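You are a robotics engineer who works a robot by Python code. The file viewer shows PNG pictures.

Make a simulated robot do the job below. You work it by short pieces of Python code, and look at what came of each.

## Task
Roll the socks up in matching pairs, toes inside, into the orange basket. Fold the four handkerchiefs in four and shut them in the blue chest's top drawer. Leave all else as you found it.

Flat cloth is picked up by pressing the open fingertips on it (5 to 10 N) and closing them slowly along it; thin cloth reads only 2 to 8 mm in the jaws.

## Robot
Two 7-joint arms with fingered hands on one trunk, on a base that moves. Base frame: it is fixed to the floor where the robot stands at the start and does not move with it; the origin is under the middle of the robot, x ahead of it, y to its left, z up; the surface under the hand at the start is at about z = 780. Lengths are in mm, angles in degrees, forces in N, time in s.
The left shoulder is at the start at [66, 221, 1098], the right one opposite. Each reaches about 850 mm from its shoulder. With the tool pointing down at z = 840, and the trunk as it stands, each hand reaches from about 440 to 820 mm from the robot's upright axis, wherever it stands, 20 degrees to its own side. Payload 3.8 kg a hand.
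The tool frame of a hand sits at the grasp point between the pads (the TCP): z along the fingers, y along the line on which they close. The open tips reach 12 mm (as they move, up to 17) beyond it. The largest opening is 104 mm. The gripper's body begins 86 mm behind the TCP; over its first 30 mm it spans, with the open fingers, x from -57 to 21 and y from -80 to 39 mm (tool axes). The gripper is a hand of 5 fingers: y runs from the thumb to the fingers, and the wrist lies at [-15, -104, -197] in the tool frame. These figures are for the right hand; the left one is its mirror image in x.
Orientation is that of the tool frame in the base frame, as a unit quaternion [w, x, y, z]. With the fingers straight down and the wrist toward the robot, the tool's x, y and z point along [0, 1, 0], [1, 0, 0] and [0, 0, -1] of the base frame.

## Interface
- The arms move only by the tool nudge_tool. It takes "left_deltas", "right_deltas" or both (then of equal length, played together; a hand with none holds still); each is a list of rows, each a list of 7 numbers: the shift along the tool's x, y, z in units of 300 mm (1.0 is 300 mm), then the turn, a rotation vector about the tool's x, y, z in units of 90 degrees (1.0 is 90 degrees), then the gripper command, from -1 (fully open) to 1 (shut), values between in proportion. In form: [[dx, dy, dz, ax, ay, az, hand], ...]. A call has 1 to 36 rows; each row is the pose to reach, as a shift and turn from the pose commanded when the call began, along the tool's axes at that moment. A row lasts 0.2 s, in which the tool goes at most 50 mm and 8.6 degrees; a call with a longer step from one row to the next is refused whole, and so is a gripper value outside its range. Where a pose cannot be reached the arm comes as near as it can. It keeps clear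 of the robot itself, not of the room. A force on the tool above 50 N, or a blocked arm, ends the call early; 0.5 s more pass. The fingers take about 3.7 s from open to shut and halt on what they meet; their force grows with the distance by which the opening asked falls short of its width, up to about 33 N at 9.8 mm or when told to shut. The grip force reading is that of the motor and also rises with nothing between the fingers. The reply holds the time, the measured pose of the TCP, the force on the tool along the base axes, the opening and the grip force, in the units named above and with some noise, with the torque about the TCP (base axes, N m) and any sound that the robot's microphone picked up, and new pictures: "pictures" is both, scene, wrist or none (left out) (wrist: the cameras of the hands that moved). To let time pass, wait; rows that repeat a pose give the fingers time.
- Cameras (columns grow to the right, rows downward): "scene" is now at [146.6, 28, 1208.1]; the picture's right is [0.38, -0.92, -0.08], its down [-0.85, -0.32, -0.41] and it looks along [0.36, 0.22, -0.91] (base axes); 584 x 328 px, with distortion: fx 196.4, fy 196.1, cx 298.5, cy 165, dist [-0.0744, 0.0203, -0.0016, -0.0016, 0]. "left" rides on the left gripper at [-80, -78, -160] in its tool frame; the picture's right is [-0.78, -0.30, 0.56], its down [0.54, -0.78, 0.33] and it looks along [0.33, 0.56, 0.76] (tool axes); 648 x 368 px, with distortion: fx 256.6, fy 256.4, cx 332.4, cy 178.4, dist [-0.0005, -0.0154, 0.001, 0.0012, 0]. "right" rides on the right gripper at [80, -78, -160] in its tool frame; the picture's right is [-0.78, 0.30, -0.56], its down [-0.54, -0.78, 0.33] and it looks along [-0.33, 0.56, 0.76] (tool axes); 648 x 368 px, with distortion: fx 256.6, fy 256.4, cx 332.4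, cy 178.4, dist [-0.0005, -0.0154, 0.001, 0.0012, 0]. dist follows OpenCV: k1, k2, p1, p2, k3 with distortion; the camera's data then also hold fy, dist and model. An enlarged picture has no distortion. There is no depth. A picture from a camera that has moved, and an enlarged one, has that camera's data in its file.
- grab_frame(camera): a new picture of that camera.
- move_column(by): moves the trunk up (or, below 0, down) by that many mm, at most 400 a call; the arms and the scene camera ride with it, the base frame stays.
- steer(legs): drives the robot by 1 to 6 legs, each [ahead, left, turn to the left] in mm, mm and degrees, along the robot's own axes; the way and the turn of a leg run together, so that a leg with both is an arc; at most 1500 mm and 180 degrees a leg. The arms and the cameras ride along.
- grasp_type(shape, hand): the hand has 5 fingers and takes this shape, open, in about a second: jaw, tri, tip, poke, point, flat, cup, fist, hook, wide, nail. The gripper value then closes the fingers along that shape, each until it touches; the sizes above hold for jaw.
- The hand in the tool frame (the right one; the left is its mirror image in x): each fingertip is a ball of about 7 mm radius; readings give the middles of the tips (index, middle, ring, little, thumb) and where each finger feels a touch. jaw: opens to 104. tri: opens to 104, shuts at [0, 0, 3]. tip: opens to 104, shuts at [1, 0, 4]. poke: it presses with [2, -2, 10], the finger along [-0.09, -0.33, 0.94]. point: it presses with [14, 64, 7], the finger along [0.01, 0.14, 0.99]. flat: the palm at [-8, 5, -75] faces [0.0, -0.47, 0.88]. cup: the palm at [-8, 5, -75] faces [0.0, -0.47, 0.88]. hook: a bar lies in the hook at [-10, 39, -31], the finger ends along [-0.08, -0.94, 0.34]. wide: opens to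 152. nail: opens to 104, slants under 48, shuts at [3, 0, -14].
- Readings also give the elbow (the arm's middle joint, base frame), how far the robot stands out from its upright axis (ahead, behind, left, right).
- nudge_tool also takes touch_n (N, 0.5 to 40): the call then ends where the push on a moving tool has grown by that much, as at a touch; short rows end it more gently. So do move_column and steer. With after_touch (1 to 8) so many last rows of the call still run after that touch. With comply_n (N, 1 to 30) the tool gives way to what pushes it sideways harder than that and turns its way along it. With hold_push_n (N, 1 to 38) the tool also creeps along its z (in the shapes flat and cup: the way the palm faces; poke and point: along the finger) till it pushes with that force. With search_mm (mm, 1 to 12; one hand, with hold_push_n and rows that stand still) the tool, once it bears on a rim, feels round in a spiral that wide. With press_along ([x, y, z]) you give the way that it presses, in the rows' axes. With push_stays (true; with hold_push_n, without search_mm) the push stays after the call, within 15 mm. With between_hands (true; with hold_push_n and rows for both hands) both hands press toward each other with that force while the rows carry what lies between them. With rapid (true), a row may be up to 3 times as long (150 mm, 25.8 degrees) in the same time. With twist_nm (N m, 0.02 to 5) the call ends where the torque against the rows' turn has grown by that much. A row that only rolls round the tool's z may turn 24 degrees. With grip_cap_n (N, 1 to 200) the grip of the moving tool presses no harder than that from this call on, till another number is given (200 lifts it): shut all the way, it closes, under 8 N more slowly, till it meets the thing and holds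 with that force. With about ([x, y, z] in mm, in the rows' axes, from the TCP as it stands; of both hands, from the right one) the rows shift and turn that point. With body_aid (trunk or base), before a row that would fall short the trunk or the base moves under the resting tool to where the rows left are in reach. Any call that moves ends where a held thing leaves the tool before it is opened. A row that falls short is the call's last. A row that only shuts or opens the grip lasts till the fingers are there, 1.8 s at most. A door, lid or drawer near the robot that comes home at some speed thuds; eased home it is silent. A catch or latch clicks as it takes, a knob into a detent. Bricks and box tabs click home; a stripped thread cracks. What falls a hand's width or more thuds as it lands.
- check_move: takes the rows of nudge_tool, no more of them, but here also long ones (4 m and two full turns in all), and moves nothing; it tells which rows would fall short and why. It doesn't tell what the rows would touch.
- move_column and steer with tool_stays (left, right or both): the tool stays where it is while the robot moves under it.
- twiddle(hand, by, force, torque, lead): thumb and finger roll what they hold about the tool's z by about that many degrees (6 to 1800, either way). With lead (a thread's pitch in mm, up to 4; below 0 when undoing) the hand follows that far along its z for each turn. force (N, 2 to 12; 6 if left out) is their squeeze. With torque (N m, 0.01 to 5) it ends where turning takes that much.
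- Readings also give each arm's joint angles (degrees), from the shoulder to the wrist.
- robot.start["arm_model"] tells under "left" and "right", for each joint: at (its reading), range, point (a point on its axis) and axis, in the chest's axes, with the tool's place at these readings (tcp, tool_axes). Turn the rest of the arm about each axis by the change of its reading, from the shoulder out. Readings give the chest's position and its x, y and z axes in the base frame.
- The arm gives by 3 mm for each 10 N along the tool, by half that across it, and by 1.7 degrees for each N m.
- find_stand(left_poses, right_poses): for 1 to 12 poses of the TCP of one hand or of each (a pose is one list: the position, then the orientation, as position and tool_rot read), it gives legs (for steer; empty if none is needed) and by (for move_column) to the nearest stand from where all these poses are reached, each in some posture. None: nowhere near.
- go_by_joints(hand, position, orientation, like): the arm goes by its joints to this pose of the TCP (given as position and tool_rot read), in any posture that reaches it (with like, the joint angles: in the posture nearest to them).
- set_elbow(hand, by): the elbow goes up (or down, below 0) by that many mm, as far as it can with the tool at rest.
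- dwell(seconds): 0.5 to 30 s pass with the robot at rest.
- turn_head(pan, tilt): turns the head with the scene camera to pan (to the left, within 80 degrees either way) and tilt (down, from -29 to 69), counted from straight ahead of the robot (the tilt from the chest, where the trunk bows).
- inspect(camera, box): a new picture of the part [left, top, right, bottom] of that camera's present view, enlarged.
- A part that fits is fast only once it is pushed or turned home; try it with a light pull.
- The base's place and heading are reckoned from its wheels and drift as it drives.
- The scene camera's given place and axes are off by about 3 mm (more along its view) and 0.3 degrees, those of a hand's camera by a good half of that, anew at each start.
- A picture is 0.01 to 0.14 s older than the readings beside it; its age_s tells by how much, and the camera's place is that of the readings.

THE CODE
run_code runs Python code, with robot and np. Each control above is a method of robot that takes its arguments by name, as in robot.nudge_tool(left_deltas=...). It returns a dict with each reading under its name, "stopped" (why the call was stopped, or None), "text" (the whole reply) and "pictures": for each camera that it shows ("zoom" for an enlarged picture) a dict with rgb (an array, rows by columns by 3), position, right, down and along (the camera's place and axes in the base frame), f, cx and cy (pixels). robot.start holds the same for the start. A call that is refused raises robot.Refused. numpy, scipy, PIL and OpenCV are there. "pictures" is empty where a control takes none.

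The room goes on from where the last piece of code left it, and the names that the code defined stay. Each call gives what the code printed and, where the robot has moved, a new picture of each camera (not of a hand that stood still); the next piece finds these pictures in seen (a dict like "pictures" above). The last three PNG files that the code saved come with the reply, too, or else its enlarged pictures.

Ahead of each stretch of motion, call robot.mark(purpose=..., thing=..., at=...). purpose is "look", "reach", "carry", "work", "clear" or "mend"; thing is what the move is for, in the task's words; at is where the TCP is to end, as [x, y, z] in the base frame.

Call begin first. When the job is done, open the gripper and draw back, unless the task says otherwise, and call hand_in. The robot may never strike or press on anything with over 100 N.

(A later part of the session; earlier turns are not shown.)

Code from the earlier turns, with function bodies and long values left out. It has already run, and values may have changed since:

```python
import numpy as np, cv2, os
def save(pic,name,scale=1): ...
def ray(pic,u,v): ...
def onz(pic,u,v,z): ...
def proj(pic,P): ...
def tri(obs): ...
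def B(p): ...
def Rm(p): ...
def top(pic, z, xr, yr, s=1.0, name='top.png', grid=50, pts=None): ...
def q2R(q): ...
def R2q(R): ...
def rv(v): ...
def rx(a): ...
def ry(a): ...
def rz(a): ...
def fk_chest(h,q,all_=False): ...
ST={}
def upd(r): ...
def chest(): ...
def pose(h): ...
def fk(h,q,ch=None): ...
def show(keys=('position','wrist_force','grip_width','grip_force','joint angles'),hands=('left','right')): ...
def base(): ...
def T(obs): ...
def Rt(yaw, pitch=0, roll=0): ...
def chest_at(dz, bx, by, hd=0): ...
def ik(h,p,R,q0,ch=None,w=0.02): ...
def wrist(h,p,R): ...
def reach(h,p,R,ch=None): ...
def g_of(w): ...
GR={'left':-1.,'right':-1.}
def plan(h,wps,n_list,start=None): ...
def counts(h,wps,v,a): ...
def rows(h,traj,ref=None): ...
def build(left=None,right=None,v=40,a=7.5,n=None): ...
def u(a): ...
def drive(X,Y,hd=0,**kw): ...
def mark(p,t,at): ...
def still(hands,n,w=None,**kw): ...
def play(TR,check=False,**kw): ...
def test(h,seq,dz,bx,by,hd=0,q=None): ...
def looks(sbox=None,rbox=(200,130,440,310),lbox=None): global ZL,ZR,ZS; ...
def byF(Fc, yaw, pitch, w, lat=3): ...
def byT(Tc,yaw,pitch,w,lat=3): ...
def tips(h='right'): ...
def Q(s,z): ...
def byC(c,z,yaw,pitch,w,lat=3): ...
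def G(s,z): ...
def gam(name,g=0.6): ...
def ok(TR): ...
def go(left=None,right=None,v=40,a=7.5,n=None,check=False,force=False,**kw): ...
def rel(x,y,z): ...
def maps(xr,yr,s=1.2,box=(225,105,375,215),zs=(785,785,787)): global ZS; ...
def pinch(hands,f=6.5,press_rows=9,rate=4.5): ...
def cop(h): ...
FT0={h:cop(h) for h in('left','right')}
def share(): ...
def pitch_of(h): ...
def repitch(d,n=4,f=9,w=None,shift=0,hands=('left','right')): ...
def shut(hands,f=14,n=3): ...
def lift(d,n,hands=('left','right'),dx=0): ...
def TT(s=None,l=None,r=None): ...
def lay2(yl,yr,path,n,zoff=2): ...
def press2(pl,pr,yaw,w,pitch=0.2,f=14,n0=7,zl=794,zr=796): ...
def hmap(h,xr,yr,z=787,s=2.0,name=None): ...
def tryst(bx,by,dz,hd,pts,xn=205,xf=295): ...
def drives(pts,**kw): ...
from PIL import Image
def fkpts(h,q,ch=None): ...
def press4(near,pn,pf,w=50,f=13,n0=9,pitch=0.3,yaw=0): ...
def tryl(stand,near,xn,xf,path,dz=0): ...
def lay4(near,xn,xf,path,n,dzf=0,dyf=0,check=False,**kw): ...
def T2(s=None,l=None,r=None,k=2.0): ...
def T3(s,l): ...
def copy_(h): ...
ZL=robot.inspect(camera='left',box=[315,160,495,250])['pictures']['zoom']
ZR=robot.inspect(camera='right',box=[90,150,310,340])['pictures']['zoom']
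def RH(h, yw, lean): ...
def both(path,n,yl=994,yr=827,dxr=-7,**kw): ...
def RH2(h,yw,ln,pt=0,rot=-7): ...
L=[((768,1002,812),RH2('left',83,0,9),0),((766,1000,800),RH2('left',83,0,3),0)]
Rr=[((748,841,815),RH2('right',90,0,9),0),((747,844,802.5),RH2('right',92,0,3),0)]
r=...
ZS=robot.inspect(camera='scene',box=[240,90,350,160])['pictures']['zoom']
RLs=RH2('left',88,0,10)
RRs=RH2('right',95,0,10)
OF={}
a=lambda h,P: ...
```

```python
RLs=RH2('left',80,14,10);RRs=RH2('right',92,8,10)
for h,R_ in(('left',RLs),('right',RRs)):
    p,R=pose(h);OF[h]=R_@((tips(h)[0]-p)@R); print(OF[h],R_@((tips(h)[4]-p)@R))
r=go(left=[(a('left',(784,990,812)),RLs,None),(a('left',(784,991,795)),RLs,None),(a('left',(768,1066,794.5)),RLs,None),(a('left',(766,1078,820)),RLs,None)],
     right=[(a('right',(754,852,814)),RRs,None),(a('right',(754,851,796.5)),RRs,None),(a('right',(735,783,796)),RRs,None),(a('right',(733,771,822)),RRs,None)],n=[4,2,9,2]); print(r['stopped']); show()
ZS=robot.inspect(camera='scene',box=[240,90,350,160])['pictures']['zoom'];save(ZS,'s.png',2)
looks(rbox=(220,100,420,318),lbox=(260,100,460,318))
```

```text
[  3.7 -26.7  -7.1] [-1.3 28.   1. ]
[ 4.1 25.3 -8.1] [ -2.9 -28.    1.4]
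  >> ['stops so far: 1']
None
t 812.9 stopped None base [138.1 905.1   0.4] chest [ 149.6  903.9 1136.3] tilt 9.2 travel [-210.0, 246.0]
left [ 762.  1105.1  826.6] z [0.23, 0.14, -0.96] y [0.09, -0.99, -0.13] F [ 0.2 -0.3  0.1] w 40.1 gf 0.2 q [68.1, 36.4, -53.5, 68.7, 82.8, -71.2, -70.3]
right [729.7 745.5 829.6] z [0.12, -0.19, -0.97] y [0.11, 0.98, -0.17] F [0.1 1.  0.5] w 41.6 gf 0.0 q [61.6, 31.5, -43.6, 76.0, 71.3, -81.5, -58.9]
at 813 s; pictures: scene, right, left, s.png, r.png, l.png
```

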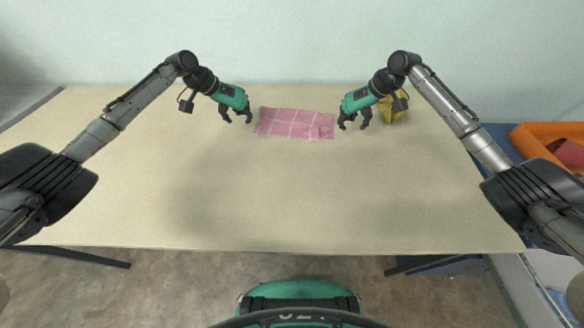

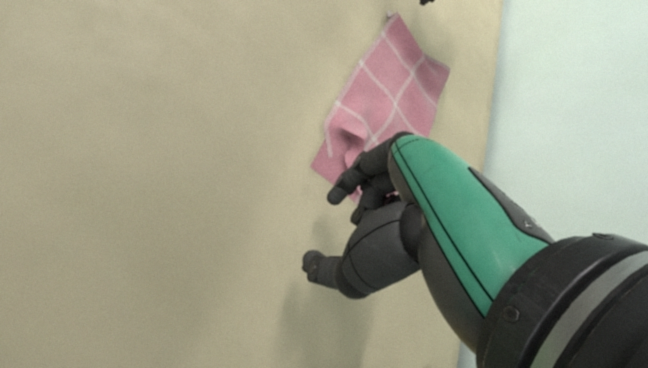

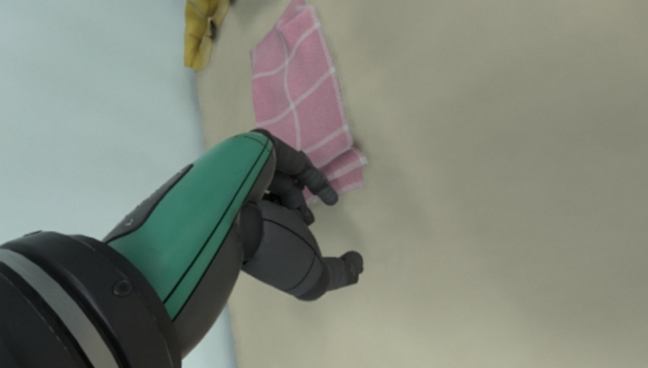

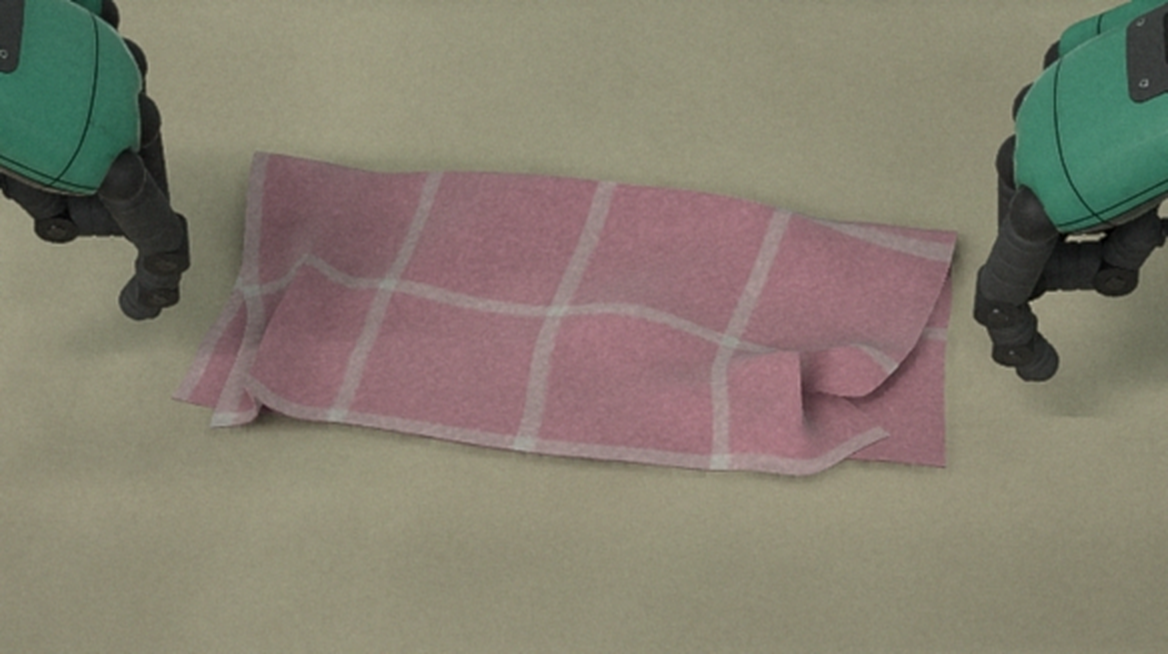

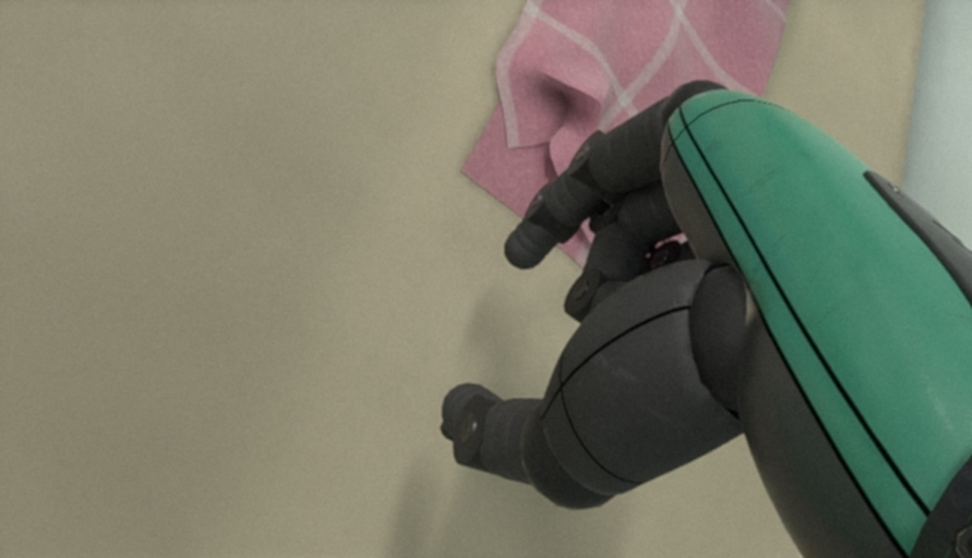

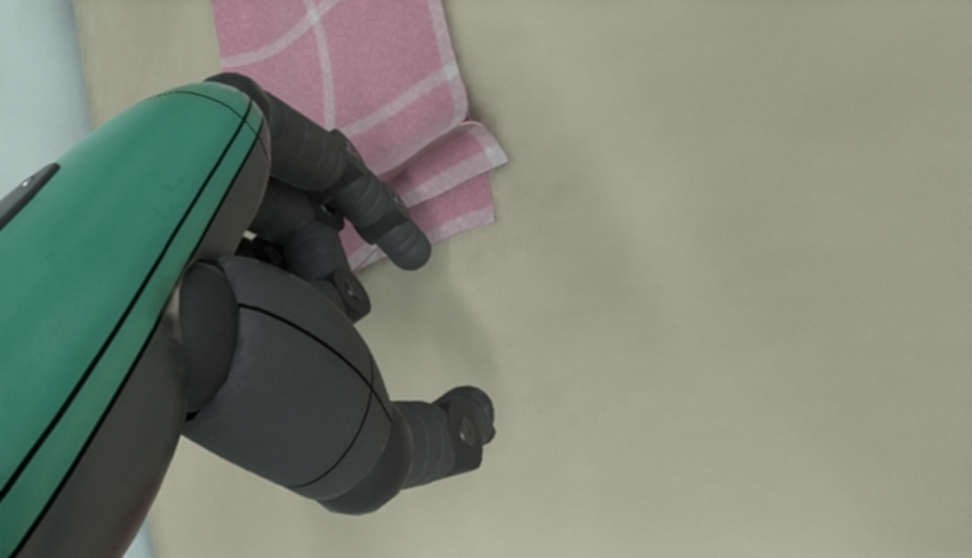

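```python
top(ZS,785,(690,910),(740,1090),3,'a.png',20)
ZR=robot.inspect(camera='right',box=[300,95,390,185])['pictures']['zoom'];save(ZR,'r.png',2)
ZS2=robot.inspect(camera='scene',box=[305,110,345,145])['pictures']['zoom'];save(ZS2,'s.png',2)
for nm,(u_,v_) in dict(bL=(172,398),tL=(210,427),q1=(338,420),mid=(522,449),q3=(720,470),tR=(888,435),bR=(945,465),foldR=(956,231),foldL=(256,153)).items(): print(nm,Rm(onz(ZS,u_/2,v_/2,784)))
```

```text
bL [ 754.3 1071.2  784. ]
tL [ 739.8 1055.3  784. ]
q1 [ 743.7 1009.6  784. ]
mid [730.  942.6 784. ]
q3 [720.5 872.4 784. ]
tR [738.  811.8 784. ]
bR [723.6 792.8 784. ]
foldR [849.2 776.2 784. ]
foldL [ 895.2 1058.2  784. ]
at 813 s; pictures: a.png, r.png, s.png
```

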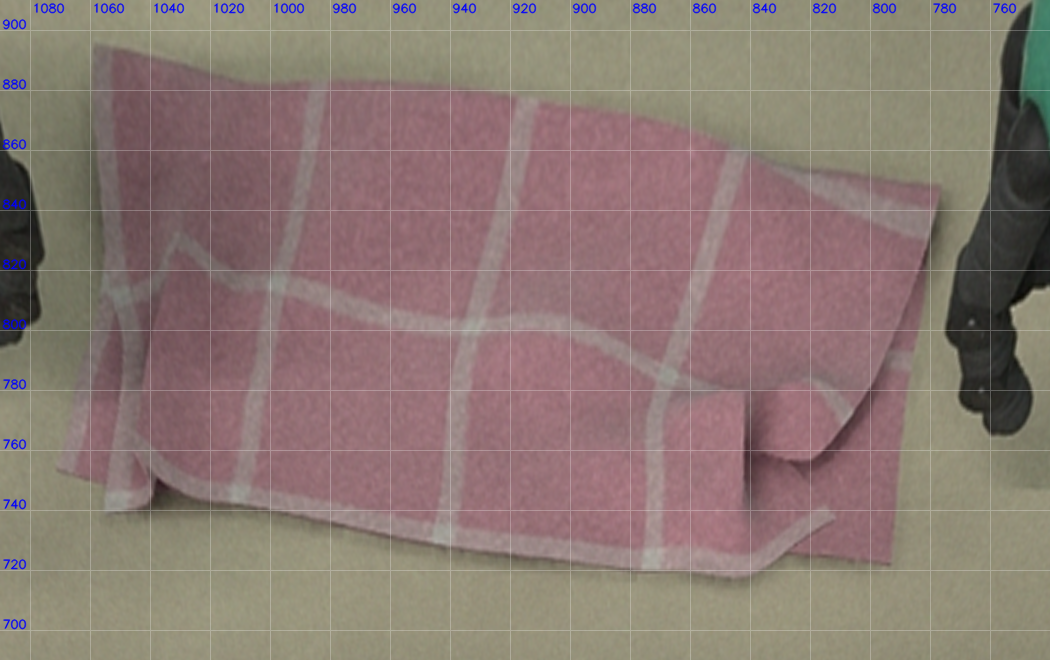

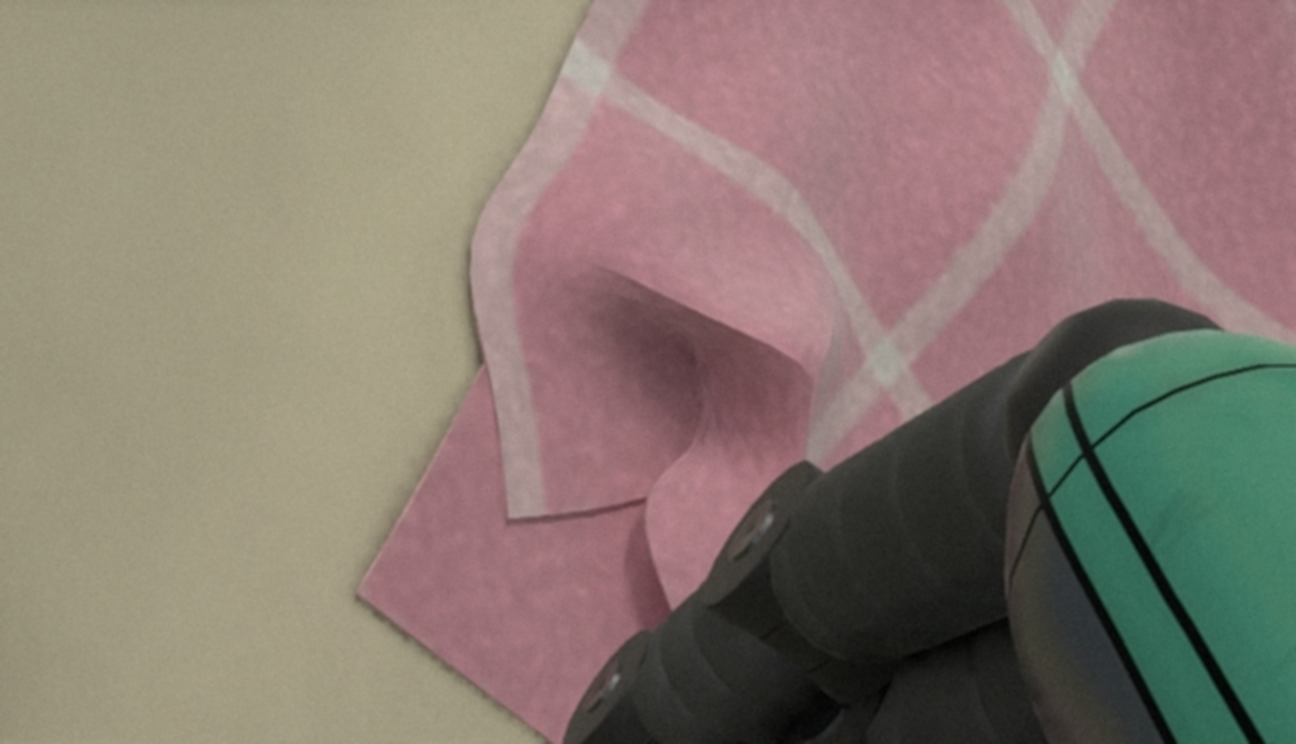

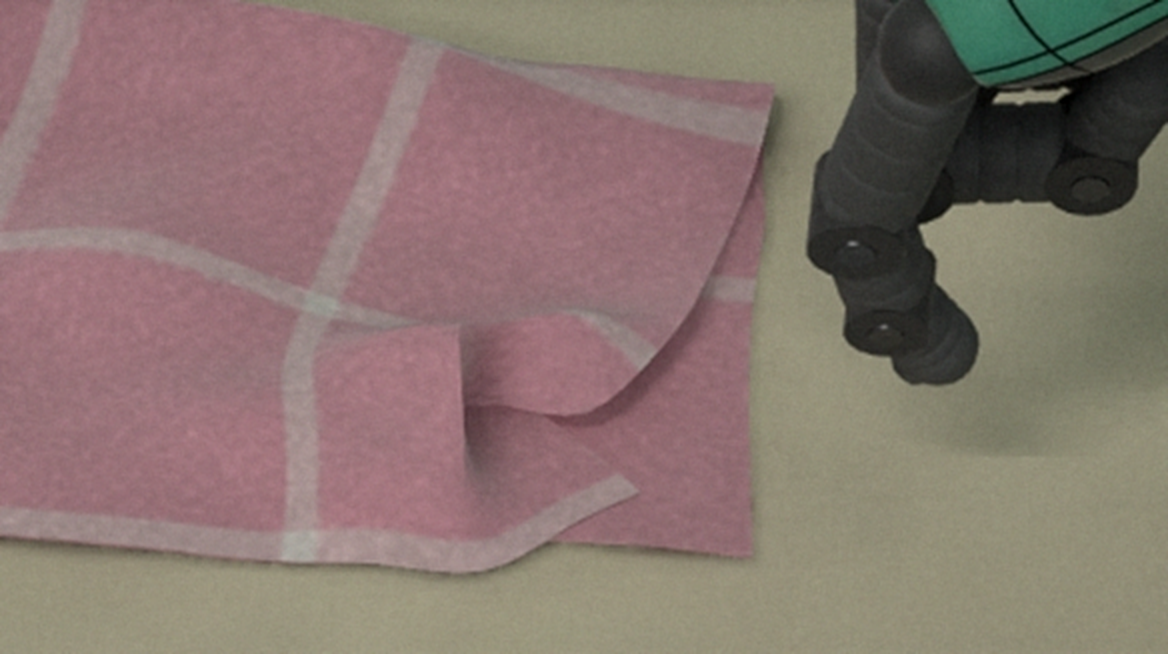

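```python
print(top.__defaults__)
for ln in (5,10,15):
    R_=rz(-11)@ry(-ln)@Rt(90,0); P=np.array([802,930,796.]); A=ik('right',P,R_,ST['right_joint angles']); print(ln,reach('right',P,R_),A[1],A[0].round())
def tryR(stand,X,ln,path,dz=30):
    ch=chest_at(dz,*stand); q=[45.1, 30.2, -21.9, 97.9, 76.5, -98.9, -53.1]
    for y,z,pt in path:
        P=np.array([X,y,z],float);R_=ry(-ln)@Rt(90,pt);A=ik('right',P,R_,q,ch);q=A[0];F=fkpts('right',q,ch)
        t=(98-F[3][0])/(F[5][0]-F[3][0]); zf=F[3][2]+t*(F[5][2]-F[3][2])
        print(y,z,pt,'reach %d e%.1f'%(reach('right',P,R_,ch),A[1]),q.round().astype(int).tolist(),'el',F[3].round(),'wr',F[5].round(),'zf %d'%zf,'cam',(P+R_@np.array([80,-78,-160])).round())
tryR((-190,160,-11),295,10,[(-100,880,0),(-104,760,15),(-96,716,20),(-60,672,28),(-16,632,35),(32,611,40)])
```

```text
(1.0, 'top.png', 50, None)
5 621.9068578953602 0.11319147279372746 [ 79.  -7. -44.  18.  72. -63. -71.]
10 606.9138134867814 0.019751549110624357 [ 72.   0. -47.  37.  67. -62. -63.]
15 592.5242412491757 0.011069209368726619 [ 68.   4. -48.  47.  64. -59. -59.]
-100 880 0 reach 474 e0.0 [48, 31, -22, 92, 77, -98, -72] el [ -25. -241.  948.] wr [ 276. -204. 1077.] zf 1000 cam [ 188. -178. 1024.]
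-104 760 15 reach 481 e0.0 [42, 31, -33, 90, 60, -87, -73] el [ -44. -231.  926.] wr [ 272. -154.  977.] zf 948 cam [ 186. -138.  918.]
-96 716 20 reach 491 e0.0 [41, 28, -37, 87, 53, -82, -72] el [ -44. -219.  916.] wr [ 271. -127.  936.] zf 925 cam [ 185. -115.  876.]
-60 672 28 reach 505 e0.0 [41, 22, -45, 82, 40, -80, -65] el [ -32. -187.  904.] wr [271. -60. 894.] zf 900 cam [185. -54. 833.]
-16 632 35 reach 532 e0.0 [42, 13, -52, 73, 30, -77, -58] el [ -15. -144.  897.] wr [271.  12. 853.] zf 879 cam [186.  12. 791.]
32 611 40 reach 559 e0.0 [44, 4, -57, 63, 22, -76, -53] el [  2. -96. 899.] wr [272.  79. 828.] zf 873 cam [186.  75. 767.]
at 813 s; pictures: none, as the robot has not moved
```

```python
mark('reach','pink handkerchief middle',(802,930,797))
R4=rz(-11)@ry(-10)@Rt(90,0)
pL,RLc=pose('left')
r=go(left=[((700,1115,870),Rt(-60,0),40),((640,1110,885),Rt(-45,0),40)],right=[((775,860,845),R4,46),((801,930,820),R4,46)],n=[6,4]); print(r['stopped']); show()
FT0['right']=cop('right'); print(tips('right')[[0,4]])
pr_=robot.grab_frame(camera='right')['pictures']['right']
top(pr_,786,(710,890),(840,1020),4.5,'a.png',10,pts=tips('right')[[0,4]])
```

```text
>> ['stops so far: 1']
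None
t 815.3 stopped None base [138.1 905.1   0.4] chest [ 149.4  904.5 1136.2] tilt 9.2 travel [-210.0, 246.0]
left [ 639.5 1110.3  885.3] z [0.0, -0.0, -1.0] y [0.7, -0.71, 0.0] F [ 0.3 -0.5  0.5] w 40.1 gf 0.1 q [55.3, 63.9, -46.9, 111.8, 78.2, -61.5, -6.8]
right [800.5 930.8 820.1] z [0.17, -0.04, -0.99] y [0.19, 0.98, -0.01] F [-0.1  0.9  0.3] w 45.3 gf 0.1 q [72.5, 1.6, -45.7, 41.4, 65.6, -65.0, -59.7]
[[806.5 959.6 816.2]
 [795.8 900.6 818.1]]
at 815 s; pictures: scene, right, left, a.png
```

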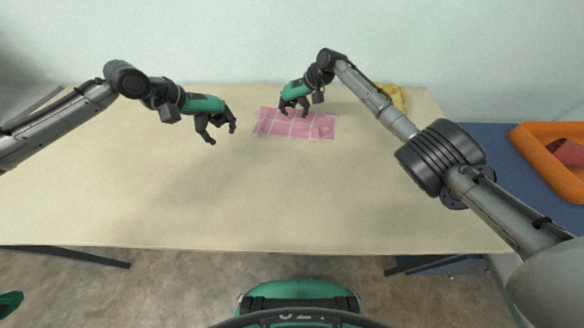

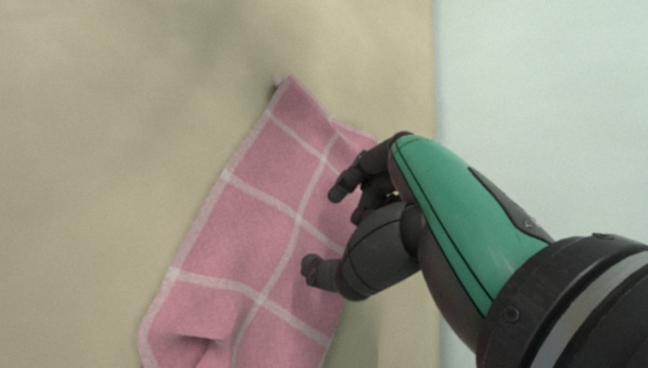

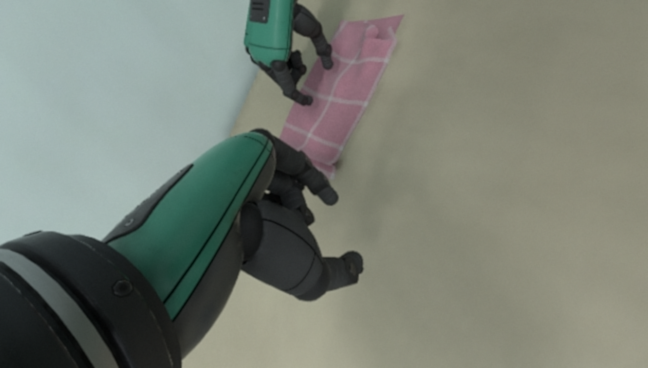

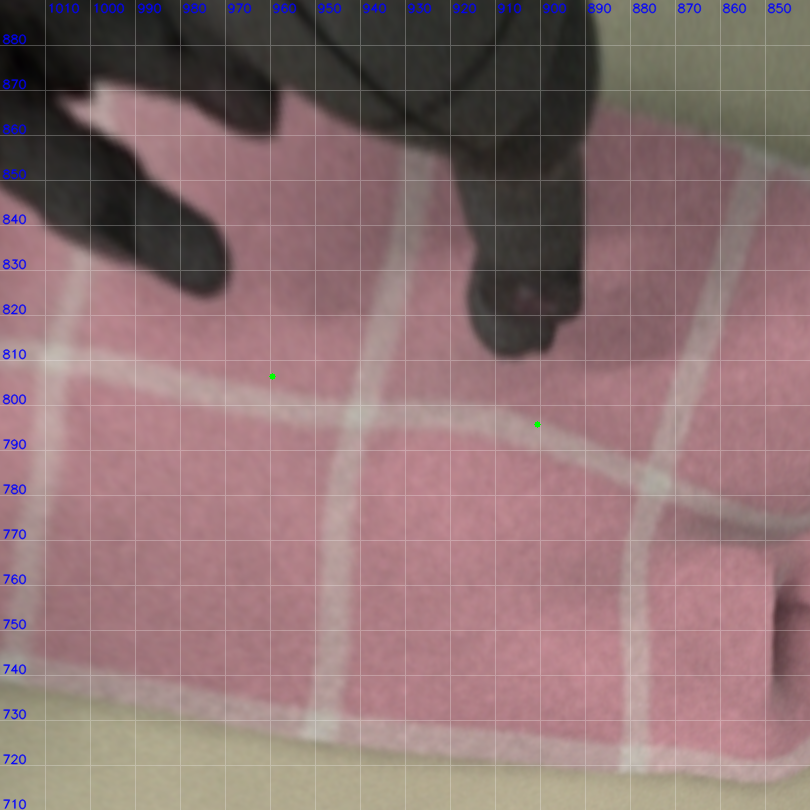

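```python
r=go(right=[((800,935,806),R4,46),((800,935,799),R4,46)],n=[2,1]); print(r['stopped'])
r=still(['right'],4,hold_push_n=10); print(r['stopped'],copy_('right'),tips('right')[[0,4]]); show(hands=['right'])
```

```text
>> ['stops so far: 1']
None
  >> ['right_touch: [[3.4, 32.7, 11.7], -, -, -, [4.4, -34.8, 12.2]]', 'stops so far: 1']
None (np.float64(10.2), np.float64(-28.149315732624338)) [[807.8 963.8 793.4]
 [796.8 904.3 794.1]]
t 817.6 stopped None base [138.1 905.1   0.4] chest [ 148.2  903.9 1136.4] tilt 9.1 travel [-210.0, 246.0]
right [801.8 935.  797. ] z [0.17, -0.03, -0.98] y [0.19, 0.98, 0.0] F [-2.3  0.4 10.5] w 45.6 gf 0.1 q [72.1, -0.9, -45.1, 35.7, 65.9, -61.8, -63.8]
at 818 s; pictures: scene, right
```

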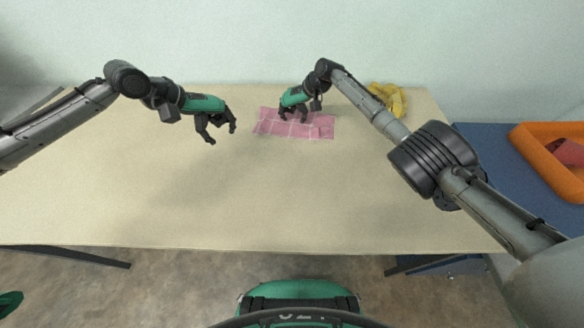

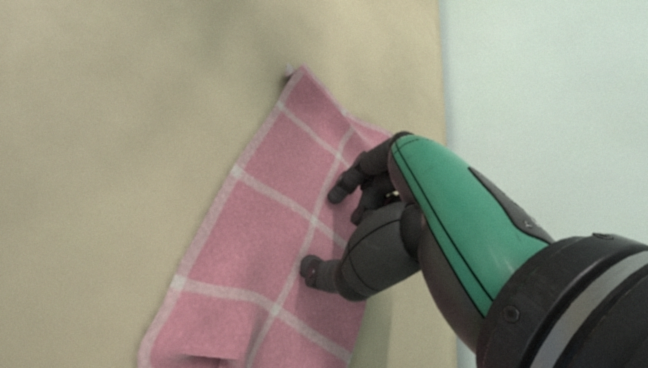

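```python
def balance(h,f=11,tol=12,gain=0.022,it=3):
    for k in range(it):
        Fz,c=copy_(h)
        if abs(c)<tol and Fz>0.6*f: break
        p,R=pose(h); R2=R@rx(float(np.clip(-c*gain,-0.9,0.9)))
        r=go(n=[3],hold_push_n=f,force=True,**{h:[(p,R2,None)]})
        print('  bal',np.round(copy_(h),1),ST[h+'_grip_width'],r['stopped'])
balance('right')
print(tips('right')[[0,4]])
```

```text
>> ['right_touch: [[2.7, 34.3, 12.0], -, -, -, -]', 'stops so far: 1']
  bal [ 9.2 21.1] 47.9 None
  >> ['right_touch: [[2.7, 32.7, 11.8], -, -, -, [2.7, -35.0, 11.9]]', 'stops so far: 1']
  bal [ 11.4 -21. ] 45.8 None
  >> ['right_touch: [[3.4, 32.0, 11.2], -, -, -, [2.7, -35.1, 11.6]]', 'stops so far: 1']
  bal [ 11.  -10.7] 45.0 None
[[808.  965.5 793.4]
 [796.4 905.8 795. ]]
at 821 s; pictures: scene
```

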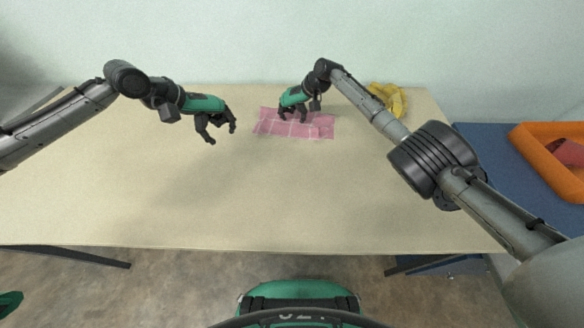

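```python
mark('work','pink handkerchief',(760,935,960))
shut(['right'],f=12)
print(tips('right')[[0,4]])
r=lift(50,4,hands=('right',)); print(r['stopped']); show(hands=['right'])
ZS=robot.inspect(camera='scene',box=[240,85,350,155])['pictures']['zoom'];save(ZS,'s.png',2)
looks(rbox=(150,100,420,368),lbox=(230,0,450,190))
```

```text
>> ['right_touch: [[3.7, 11.9, 13.6], -, -, -, -]', 'stops so far: 1']
  shut [('right', 0.0, 18.3, 11.7, np.float64(797.6))] 824.1
[[804.7 942.8 792.8]
 [802.  931.9 794.7]]
  >> ['stops so far: 1']
None
t 825.5 stopped None base [138.2 905.1   0.5] chest [ 149.7  904.2 1136.1] tilt 9.2 travel [-210.0, 246.0]
right [802.7 934.3 840. ] z [0.17, -0.04, -0.98] y [0.19, 0.98, -0.0] F [-0.1  1.1  0.3] w 0.0 gf 8.6 q [73.7, 1.4, -44.8, 42.6, 64.5, -66.6, -58.1]
at 826 s; pictures: scene, right, s.png, r.png, l.png
```

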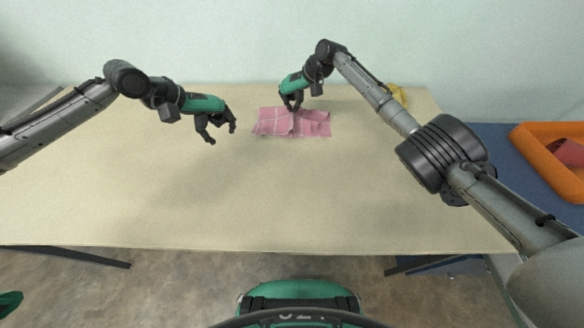

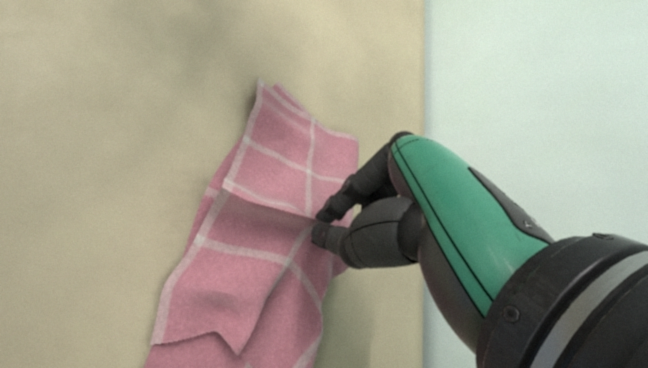

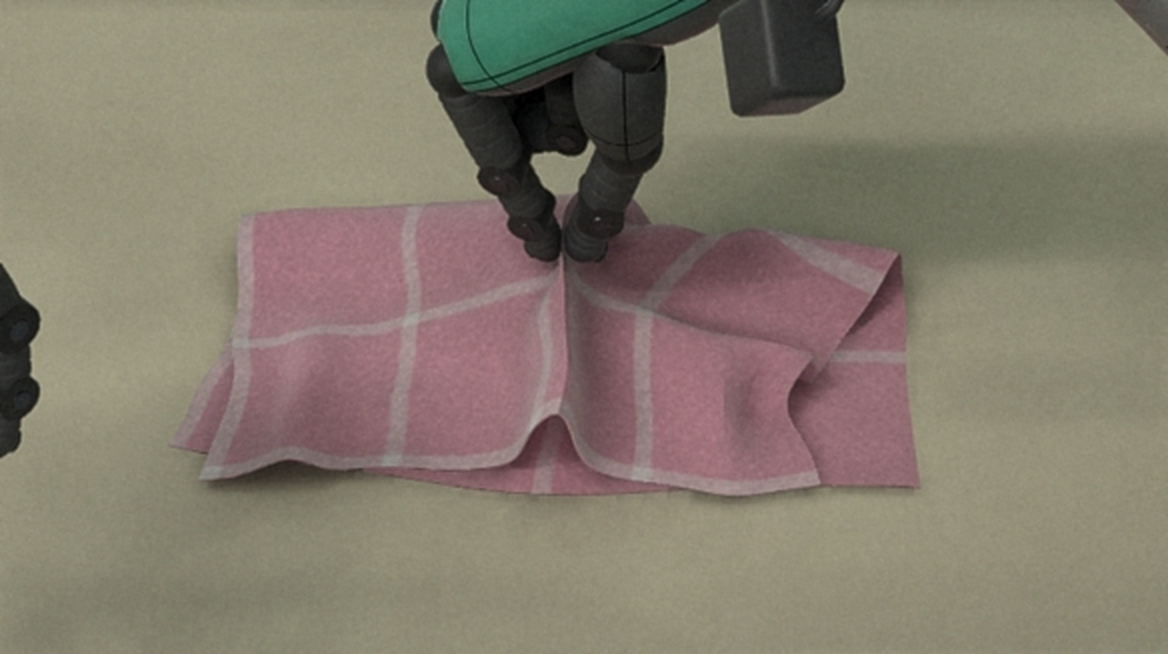

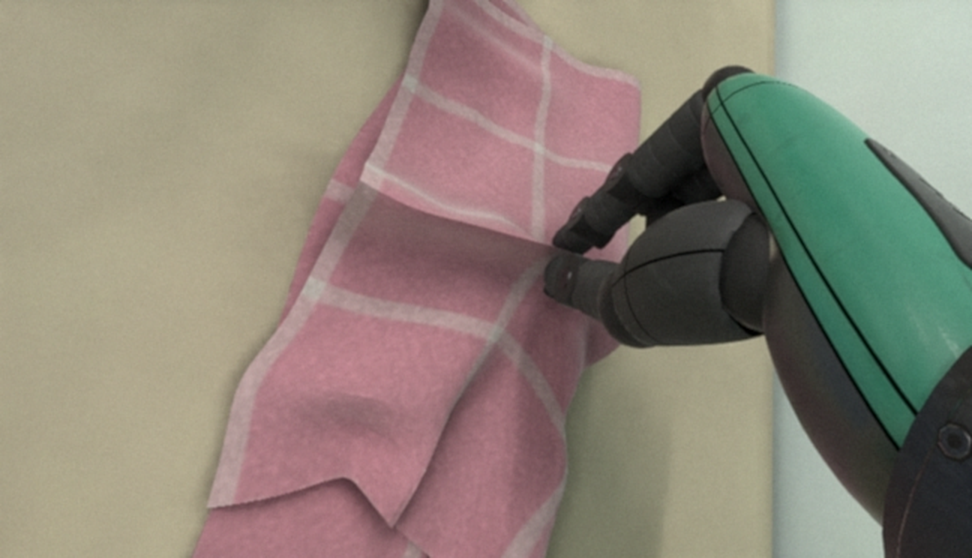

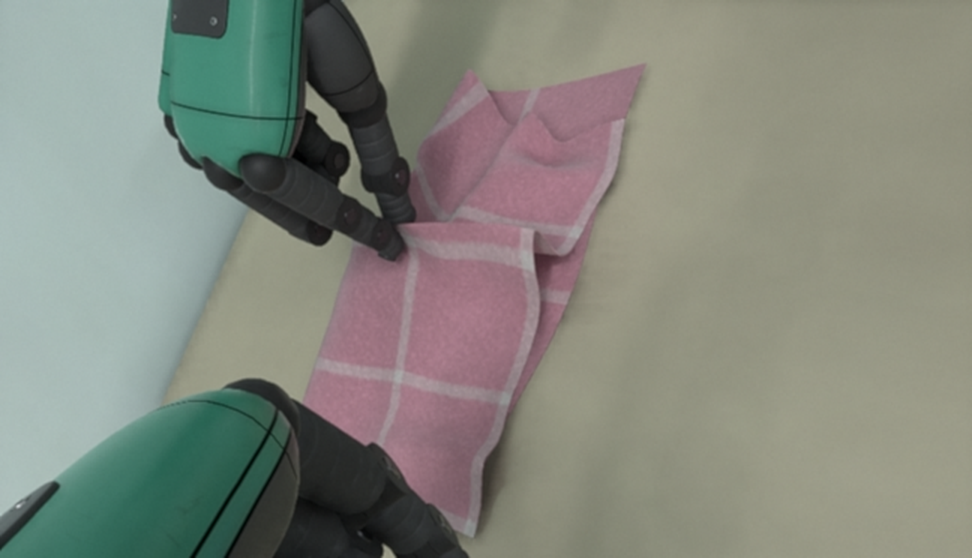

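```python
mark('mend','pink handkerchief',(801,934,798))
r=go(right=[((801,933,800),R4@rx(0.3),0)],n=[4]); print(r['stopped'])
r=still(['right'],2,hold_push_n=6); print(r['stopped'],copy_('right'))
p,R=pose('right')
r=go(right=[(p+np.array([-1,-5,0]),R,52)],n=[10],hold_push_n=7,force=True); print(r['stopped'],copy_('right')); show(hands=['right']); print(tips('right')[[0,4]])
ZS=robot.inspect(camera='scene',box=[240,90,350,160])['pictures']['zoom'];save(ZS,'s.png',2)
looks(rbox=(130,60,420,368),lbox=(230,0,450,190))
```

```text
>> ['stops so far: 1']
None
  >> ['stops so far: 1']
None (np.float64(4.9), np.float64(-1.4500800705213917))
  >> ['right_touch: [[2.6, 15.3, 11.0], -, -, -, -]', 'stops so far: 1']
None (np.float64(7.0), np.float64(1.1953469348584584))
t 831.2 stopped None base [138.2 905.1   0.4] chest [ 148.8  904.1 1136.3] tilt 9.1 travel [-210.0, 246.0]
right [800.5 929.1 796.3] z [0.17, -0.04, -0.99] y [0.19, 0.98, -0.01] F [-1.5  1.2  7.3] w 24.5 gf 0.6 q [71.5, -0.2, -44.3, 37.0, 64.7, -63.0, -63.2]
[[803.  944.1 793.4]
 [798.3 912.9 794.6]]
at 831 s; pictures: scene, right, s.png, r.png, l.png
```

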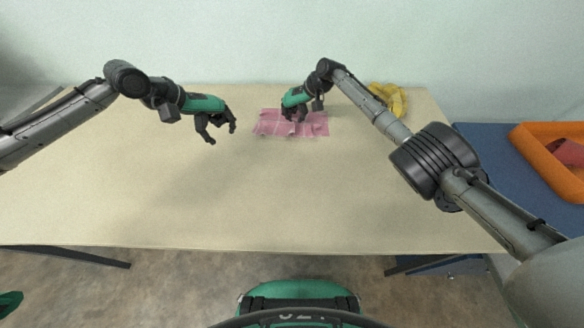

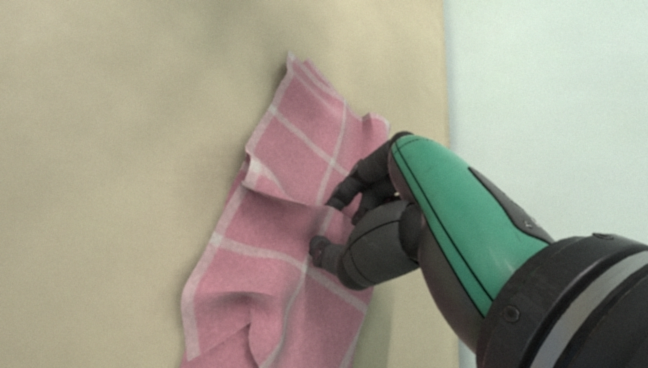

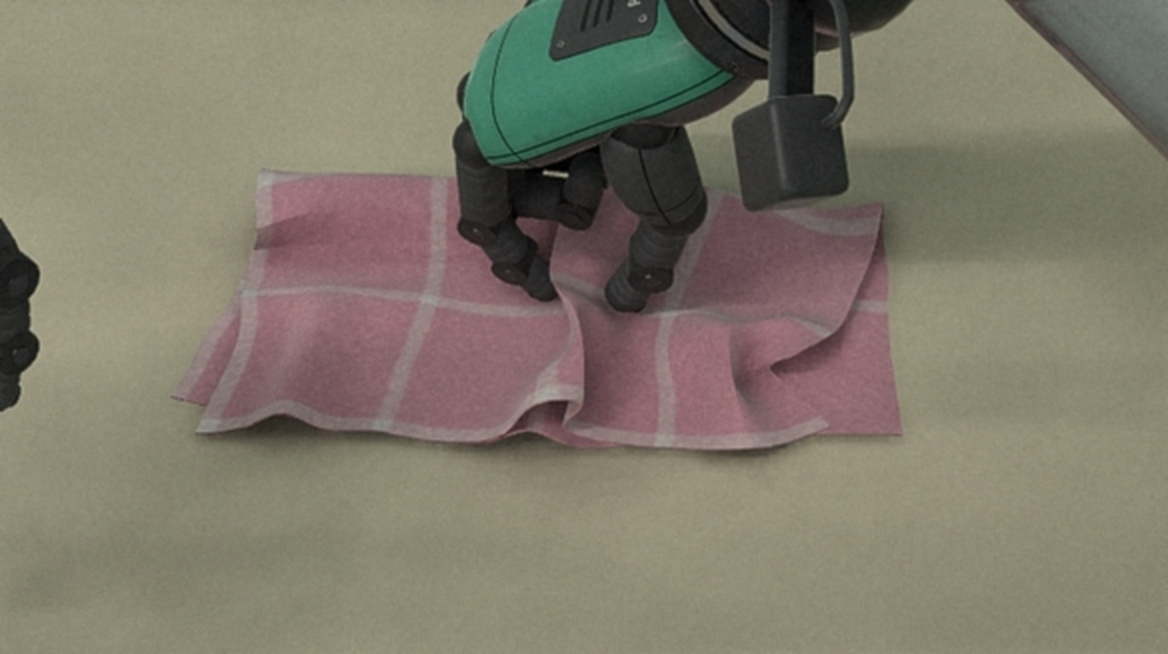

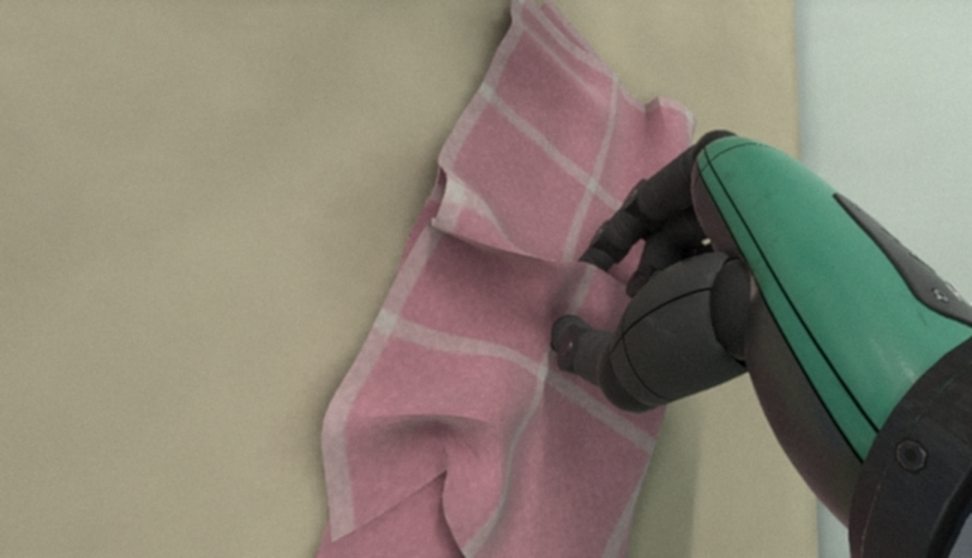

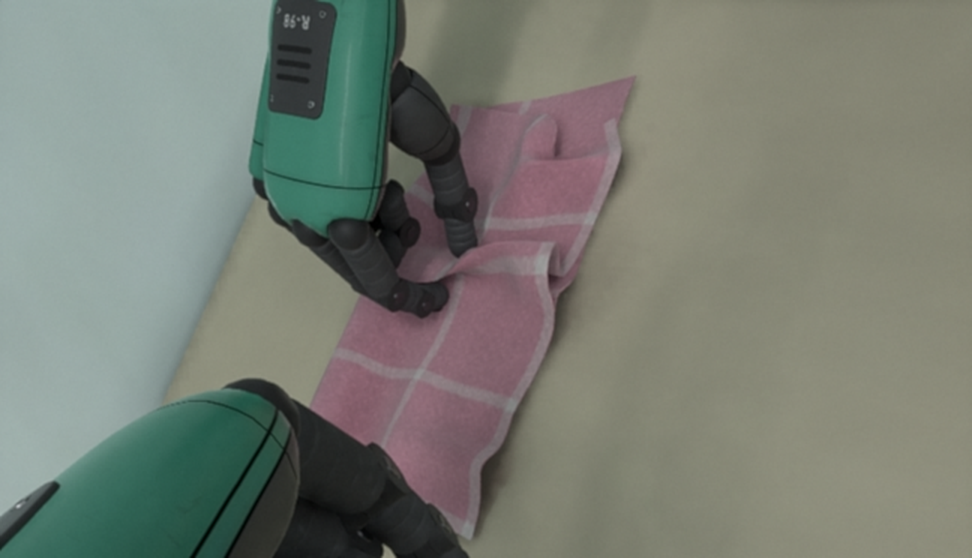

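```python
GR['right']=g_of(ST['right_grip_width'])
p,R=pose('right')
RLs=RH2('left',76,10,10);RRs=RH2('right',88,6,10)
OF={'left':RLs@np.array([0,27.5,4.]),'right':RRs@np.array([0,27.5,4.])}
r=go(right=[(p+[0,0,38],R,30),(a('right',(746,846,832)),RRs,40)],left=[((700,1095,865),Rt(-62,4),40),(a('left',(764,1040,826)),RLs,40)],n=[4,6]); print(r['stopped']); show()
for h in('left','right'): FT0[h]=cop(h); print(tips(h)[[0,4]])
ZS=robot.inspect(camera='scene',box=[240,90,350,160])['pictures']['zoom'];save(ZS,'s.png',2)
pl_=robot.grab_frame(camera='left')['pictures']['left'];pr_=robot.grab_frame(camera='right')['pictures']['right']
Image.fromarray(np.hstack([top(pl_,783,(700,840),(960,1100),4.5,None,10,pts=tips('left')[[0,4]]),top(pr_,786,(700,840),(780,920),4.5,None,10,pts=tips('right')[[0,4]])])).save('a.png')
```

```text
>> ['stops so far: 1']
None
t 833.9 stopped None base [138.2 905.1   0.5] chest [ 150.   904.2 1136.1] tilt 9.2 travel [-210.0, 246.0]
left [ 760.4 1066.9  831.8] z [0.14, 0.15, -0.98] y [0.15, -0.98, -0.13] F [ 0.  -0.5  0.6] w 40.1 gf 0.0 q [70.7, 31.3, -55.1, 66.4, 80.5, -73.4, -61.3]
right [741.6 819.4 836.3] z [0.08, -0.18, -0.98] y [0.17, 0.97, -0.17] F [0.2 1.1 0.4] w 39.3 gf 0.1 q [64.3, 19.9, -43.4, 69.9, 63.8, -82.3, -50.4]
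[[ 765.4 1040.5  824.5]
 [ 757.1 1094.7  832.9]]
[[746.8 845.  828.7]
 [737.2 791.9 838.3]]
at 834 s; pictures: scene, right, left, s.png, a.png
```

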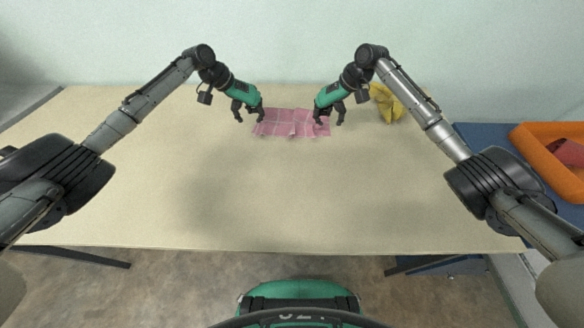

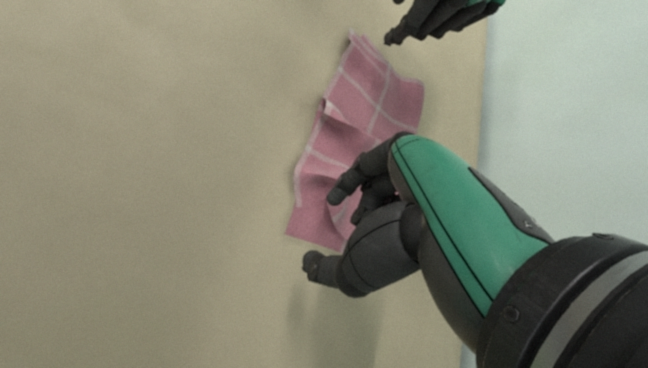

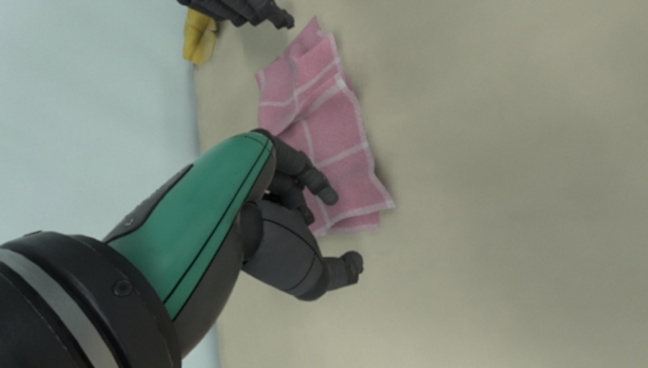

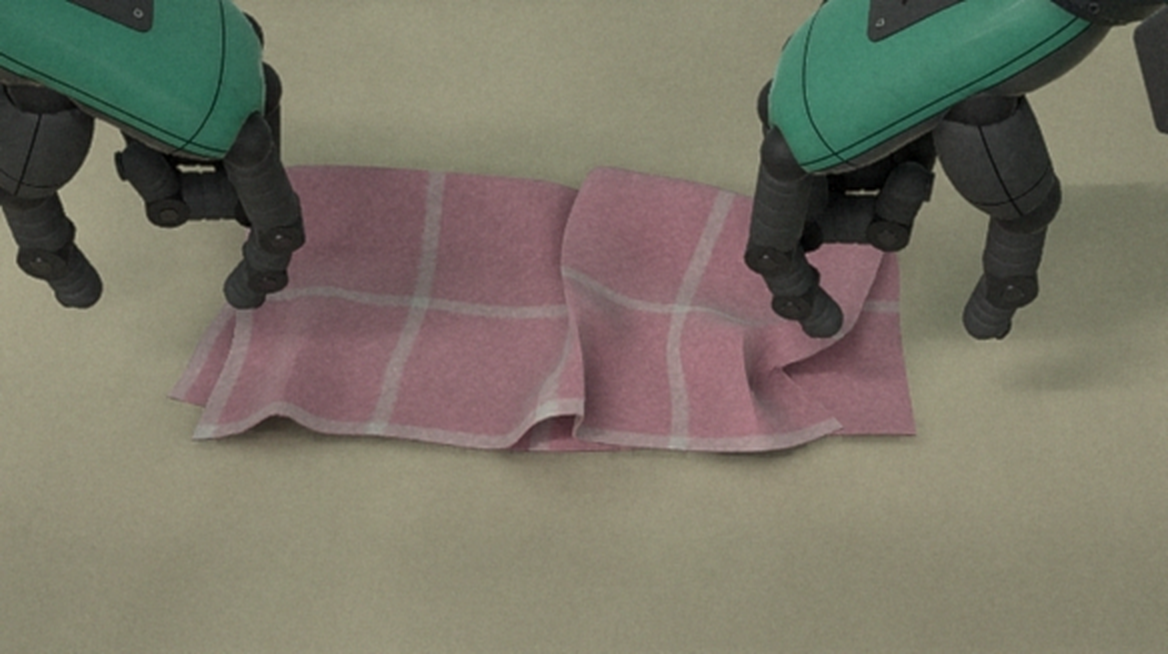

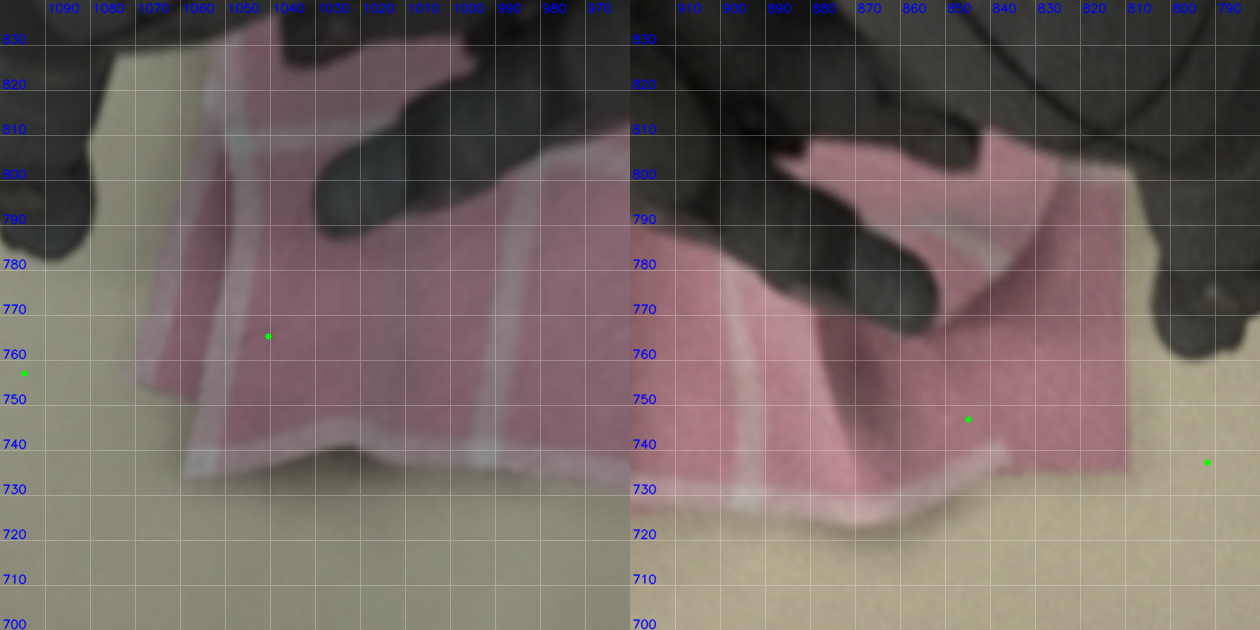

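```python
mark('work','pink handkerchief',(730,780,802))
r=go(left=[(a('left',(764,1041,793)),RLs,40)],right=[(a('right',(742,850,796)),RRs,40)],n=[4]); print(r['stopped'])
r=still(['left'],3,hold_push_n=8); print(r['stopped'],copy_('left'),tips('left')[0])
r=still(['right'],3,hold_push_n=4); print(r['stopped'],copy_('right'),tips('right')[0])
p,R=pose('right')
r=go(right=[(p+np.array([-10,-42,0]),R,None)],n=[8],hold_push_n=4); print(r['stopped'],copy_('right'),copy_('left')); show()
for h in('left','right'): print(tips(h)[[0,4]])
ZS=robot.inspect(camera='scene',box=[240,90,350,160])['pictures']['zoom'];save(ZS,'s.png',2)
looks(rbox=(230,120,420,300))
```

```text
>> ['stops so far: 1']
None
  >> ['stops so far: 1']
None (np.float64(6.2), np.float64(26.440572605235726)) [ 764.5 1041.7  791.6]
  >> ['stops so far: 1']
None (np.float64(0.7000000000000001), np.float64(26.209166528397752)) [742.  848.7 793.6]
  >> ['stops so far: 1']
None (np.float64(-0.10000000000000003), np.float64(9.74407925906527)) (np.float64(7.9), np.float64(24.182100189772115))
t 839.0 stopped None base [138.2 905.1   0.4] chest [ 148.7  904.  1137. ] tilt 9.1 travel [-210.0, 246.0]
left [ 760.  1067.1  799.6] z [0.16, 0.14, -0.98] y [0.14, -0.98, -0.12] F [-0.7 -0.4  8.5] w 39.3 gf 0.0 q [68.2, 31.0, -56.3, 64.2, 81.6, -69.1, -64.9]
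right [726.3 780.6 801.2] z [0.08, -0.18, -0.98] y [0.17, 0.97, -0.17] F [0.1 1.1 0.3] w 39.4 gf 0.0 q [58.2, 25.5, -41.8, 73.8, 64.9, -80.0, -53.8]
[[ 765.5 1040.9  792.5]
 [ 756.9 1095.   800.2]]
[[730.7 804.7 794. ]
 [722.  753.  803.1]]
at 839 s; pictures: scene, right, left, s.png, r.png
```

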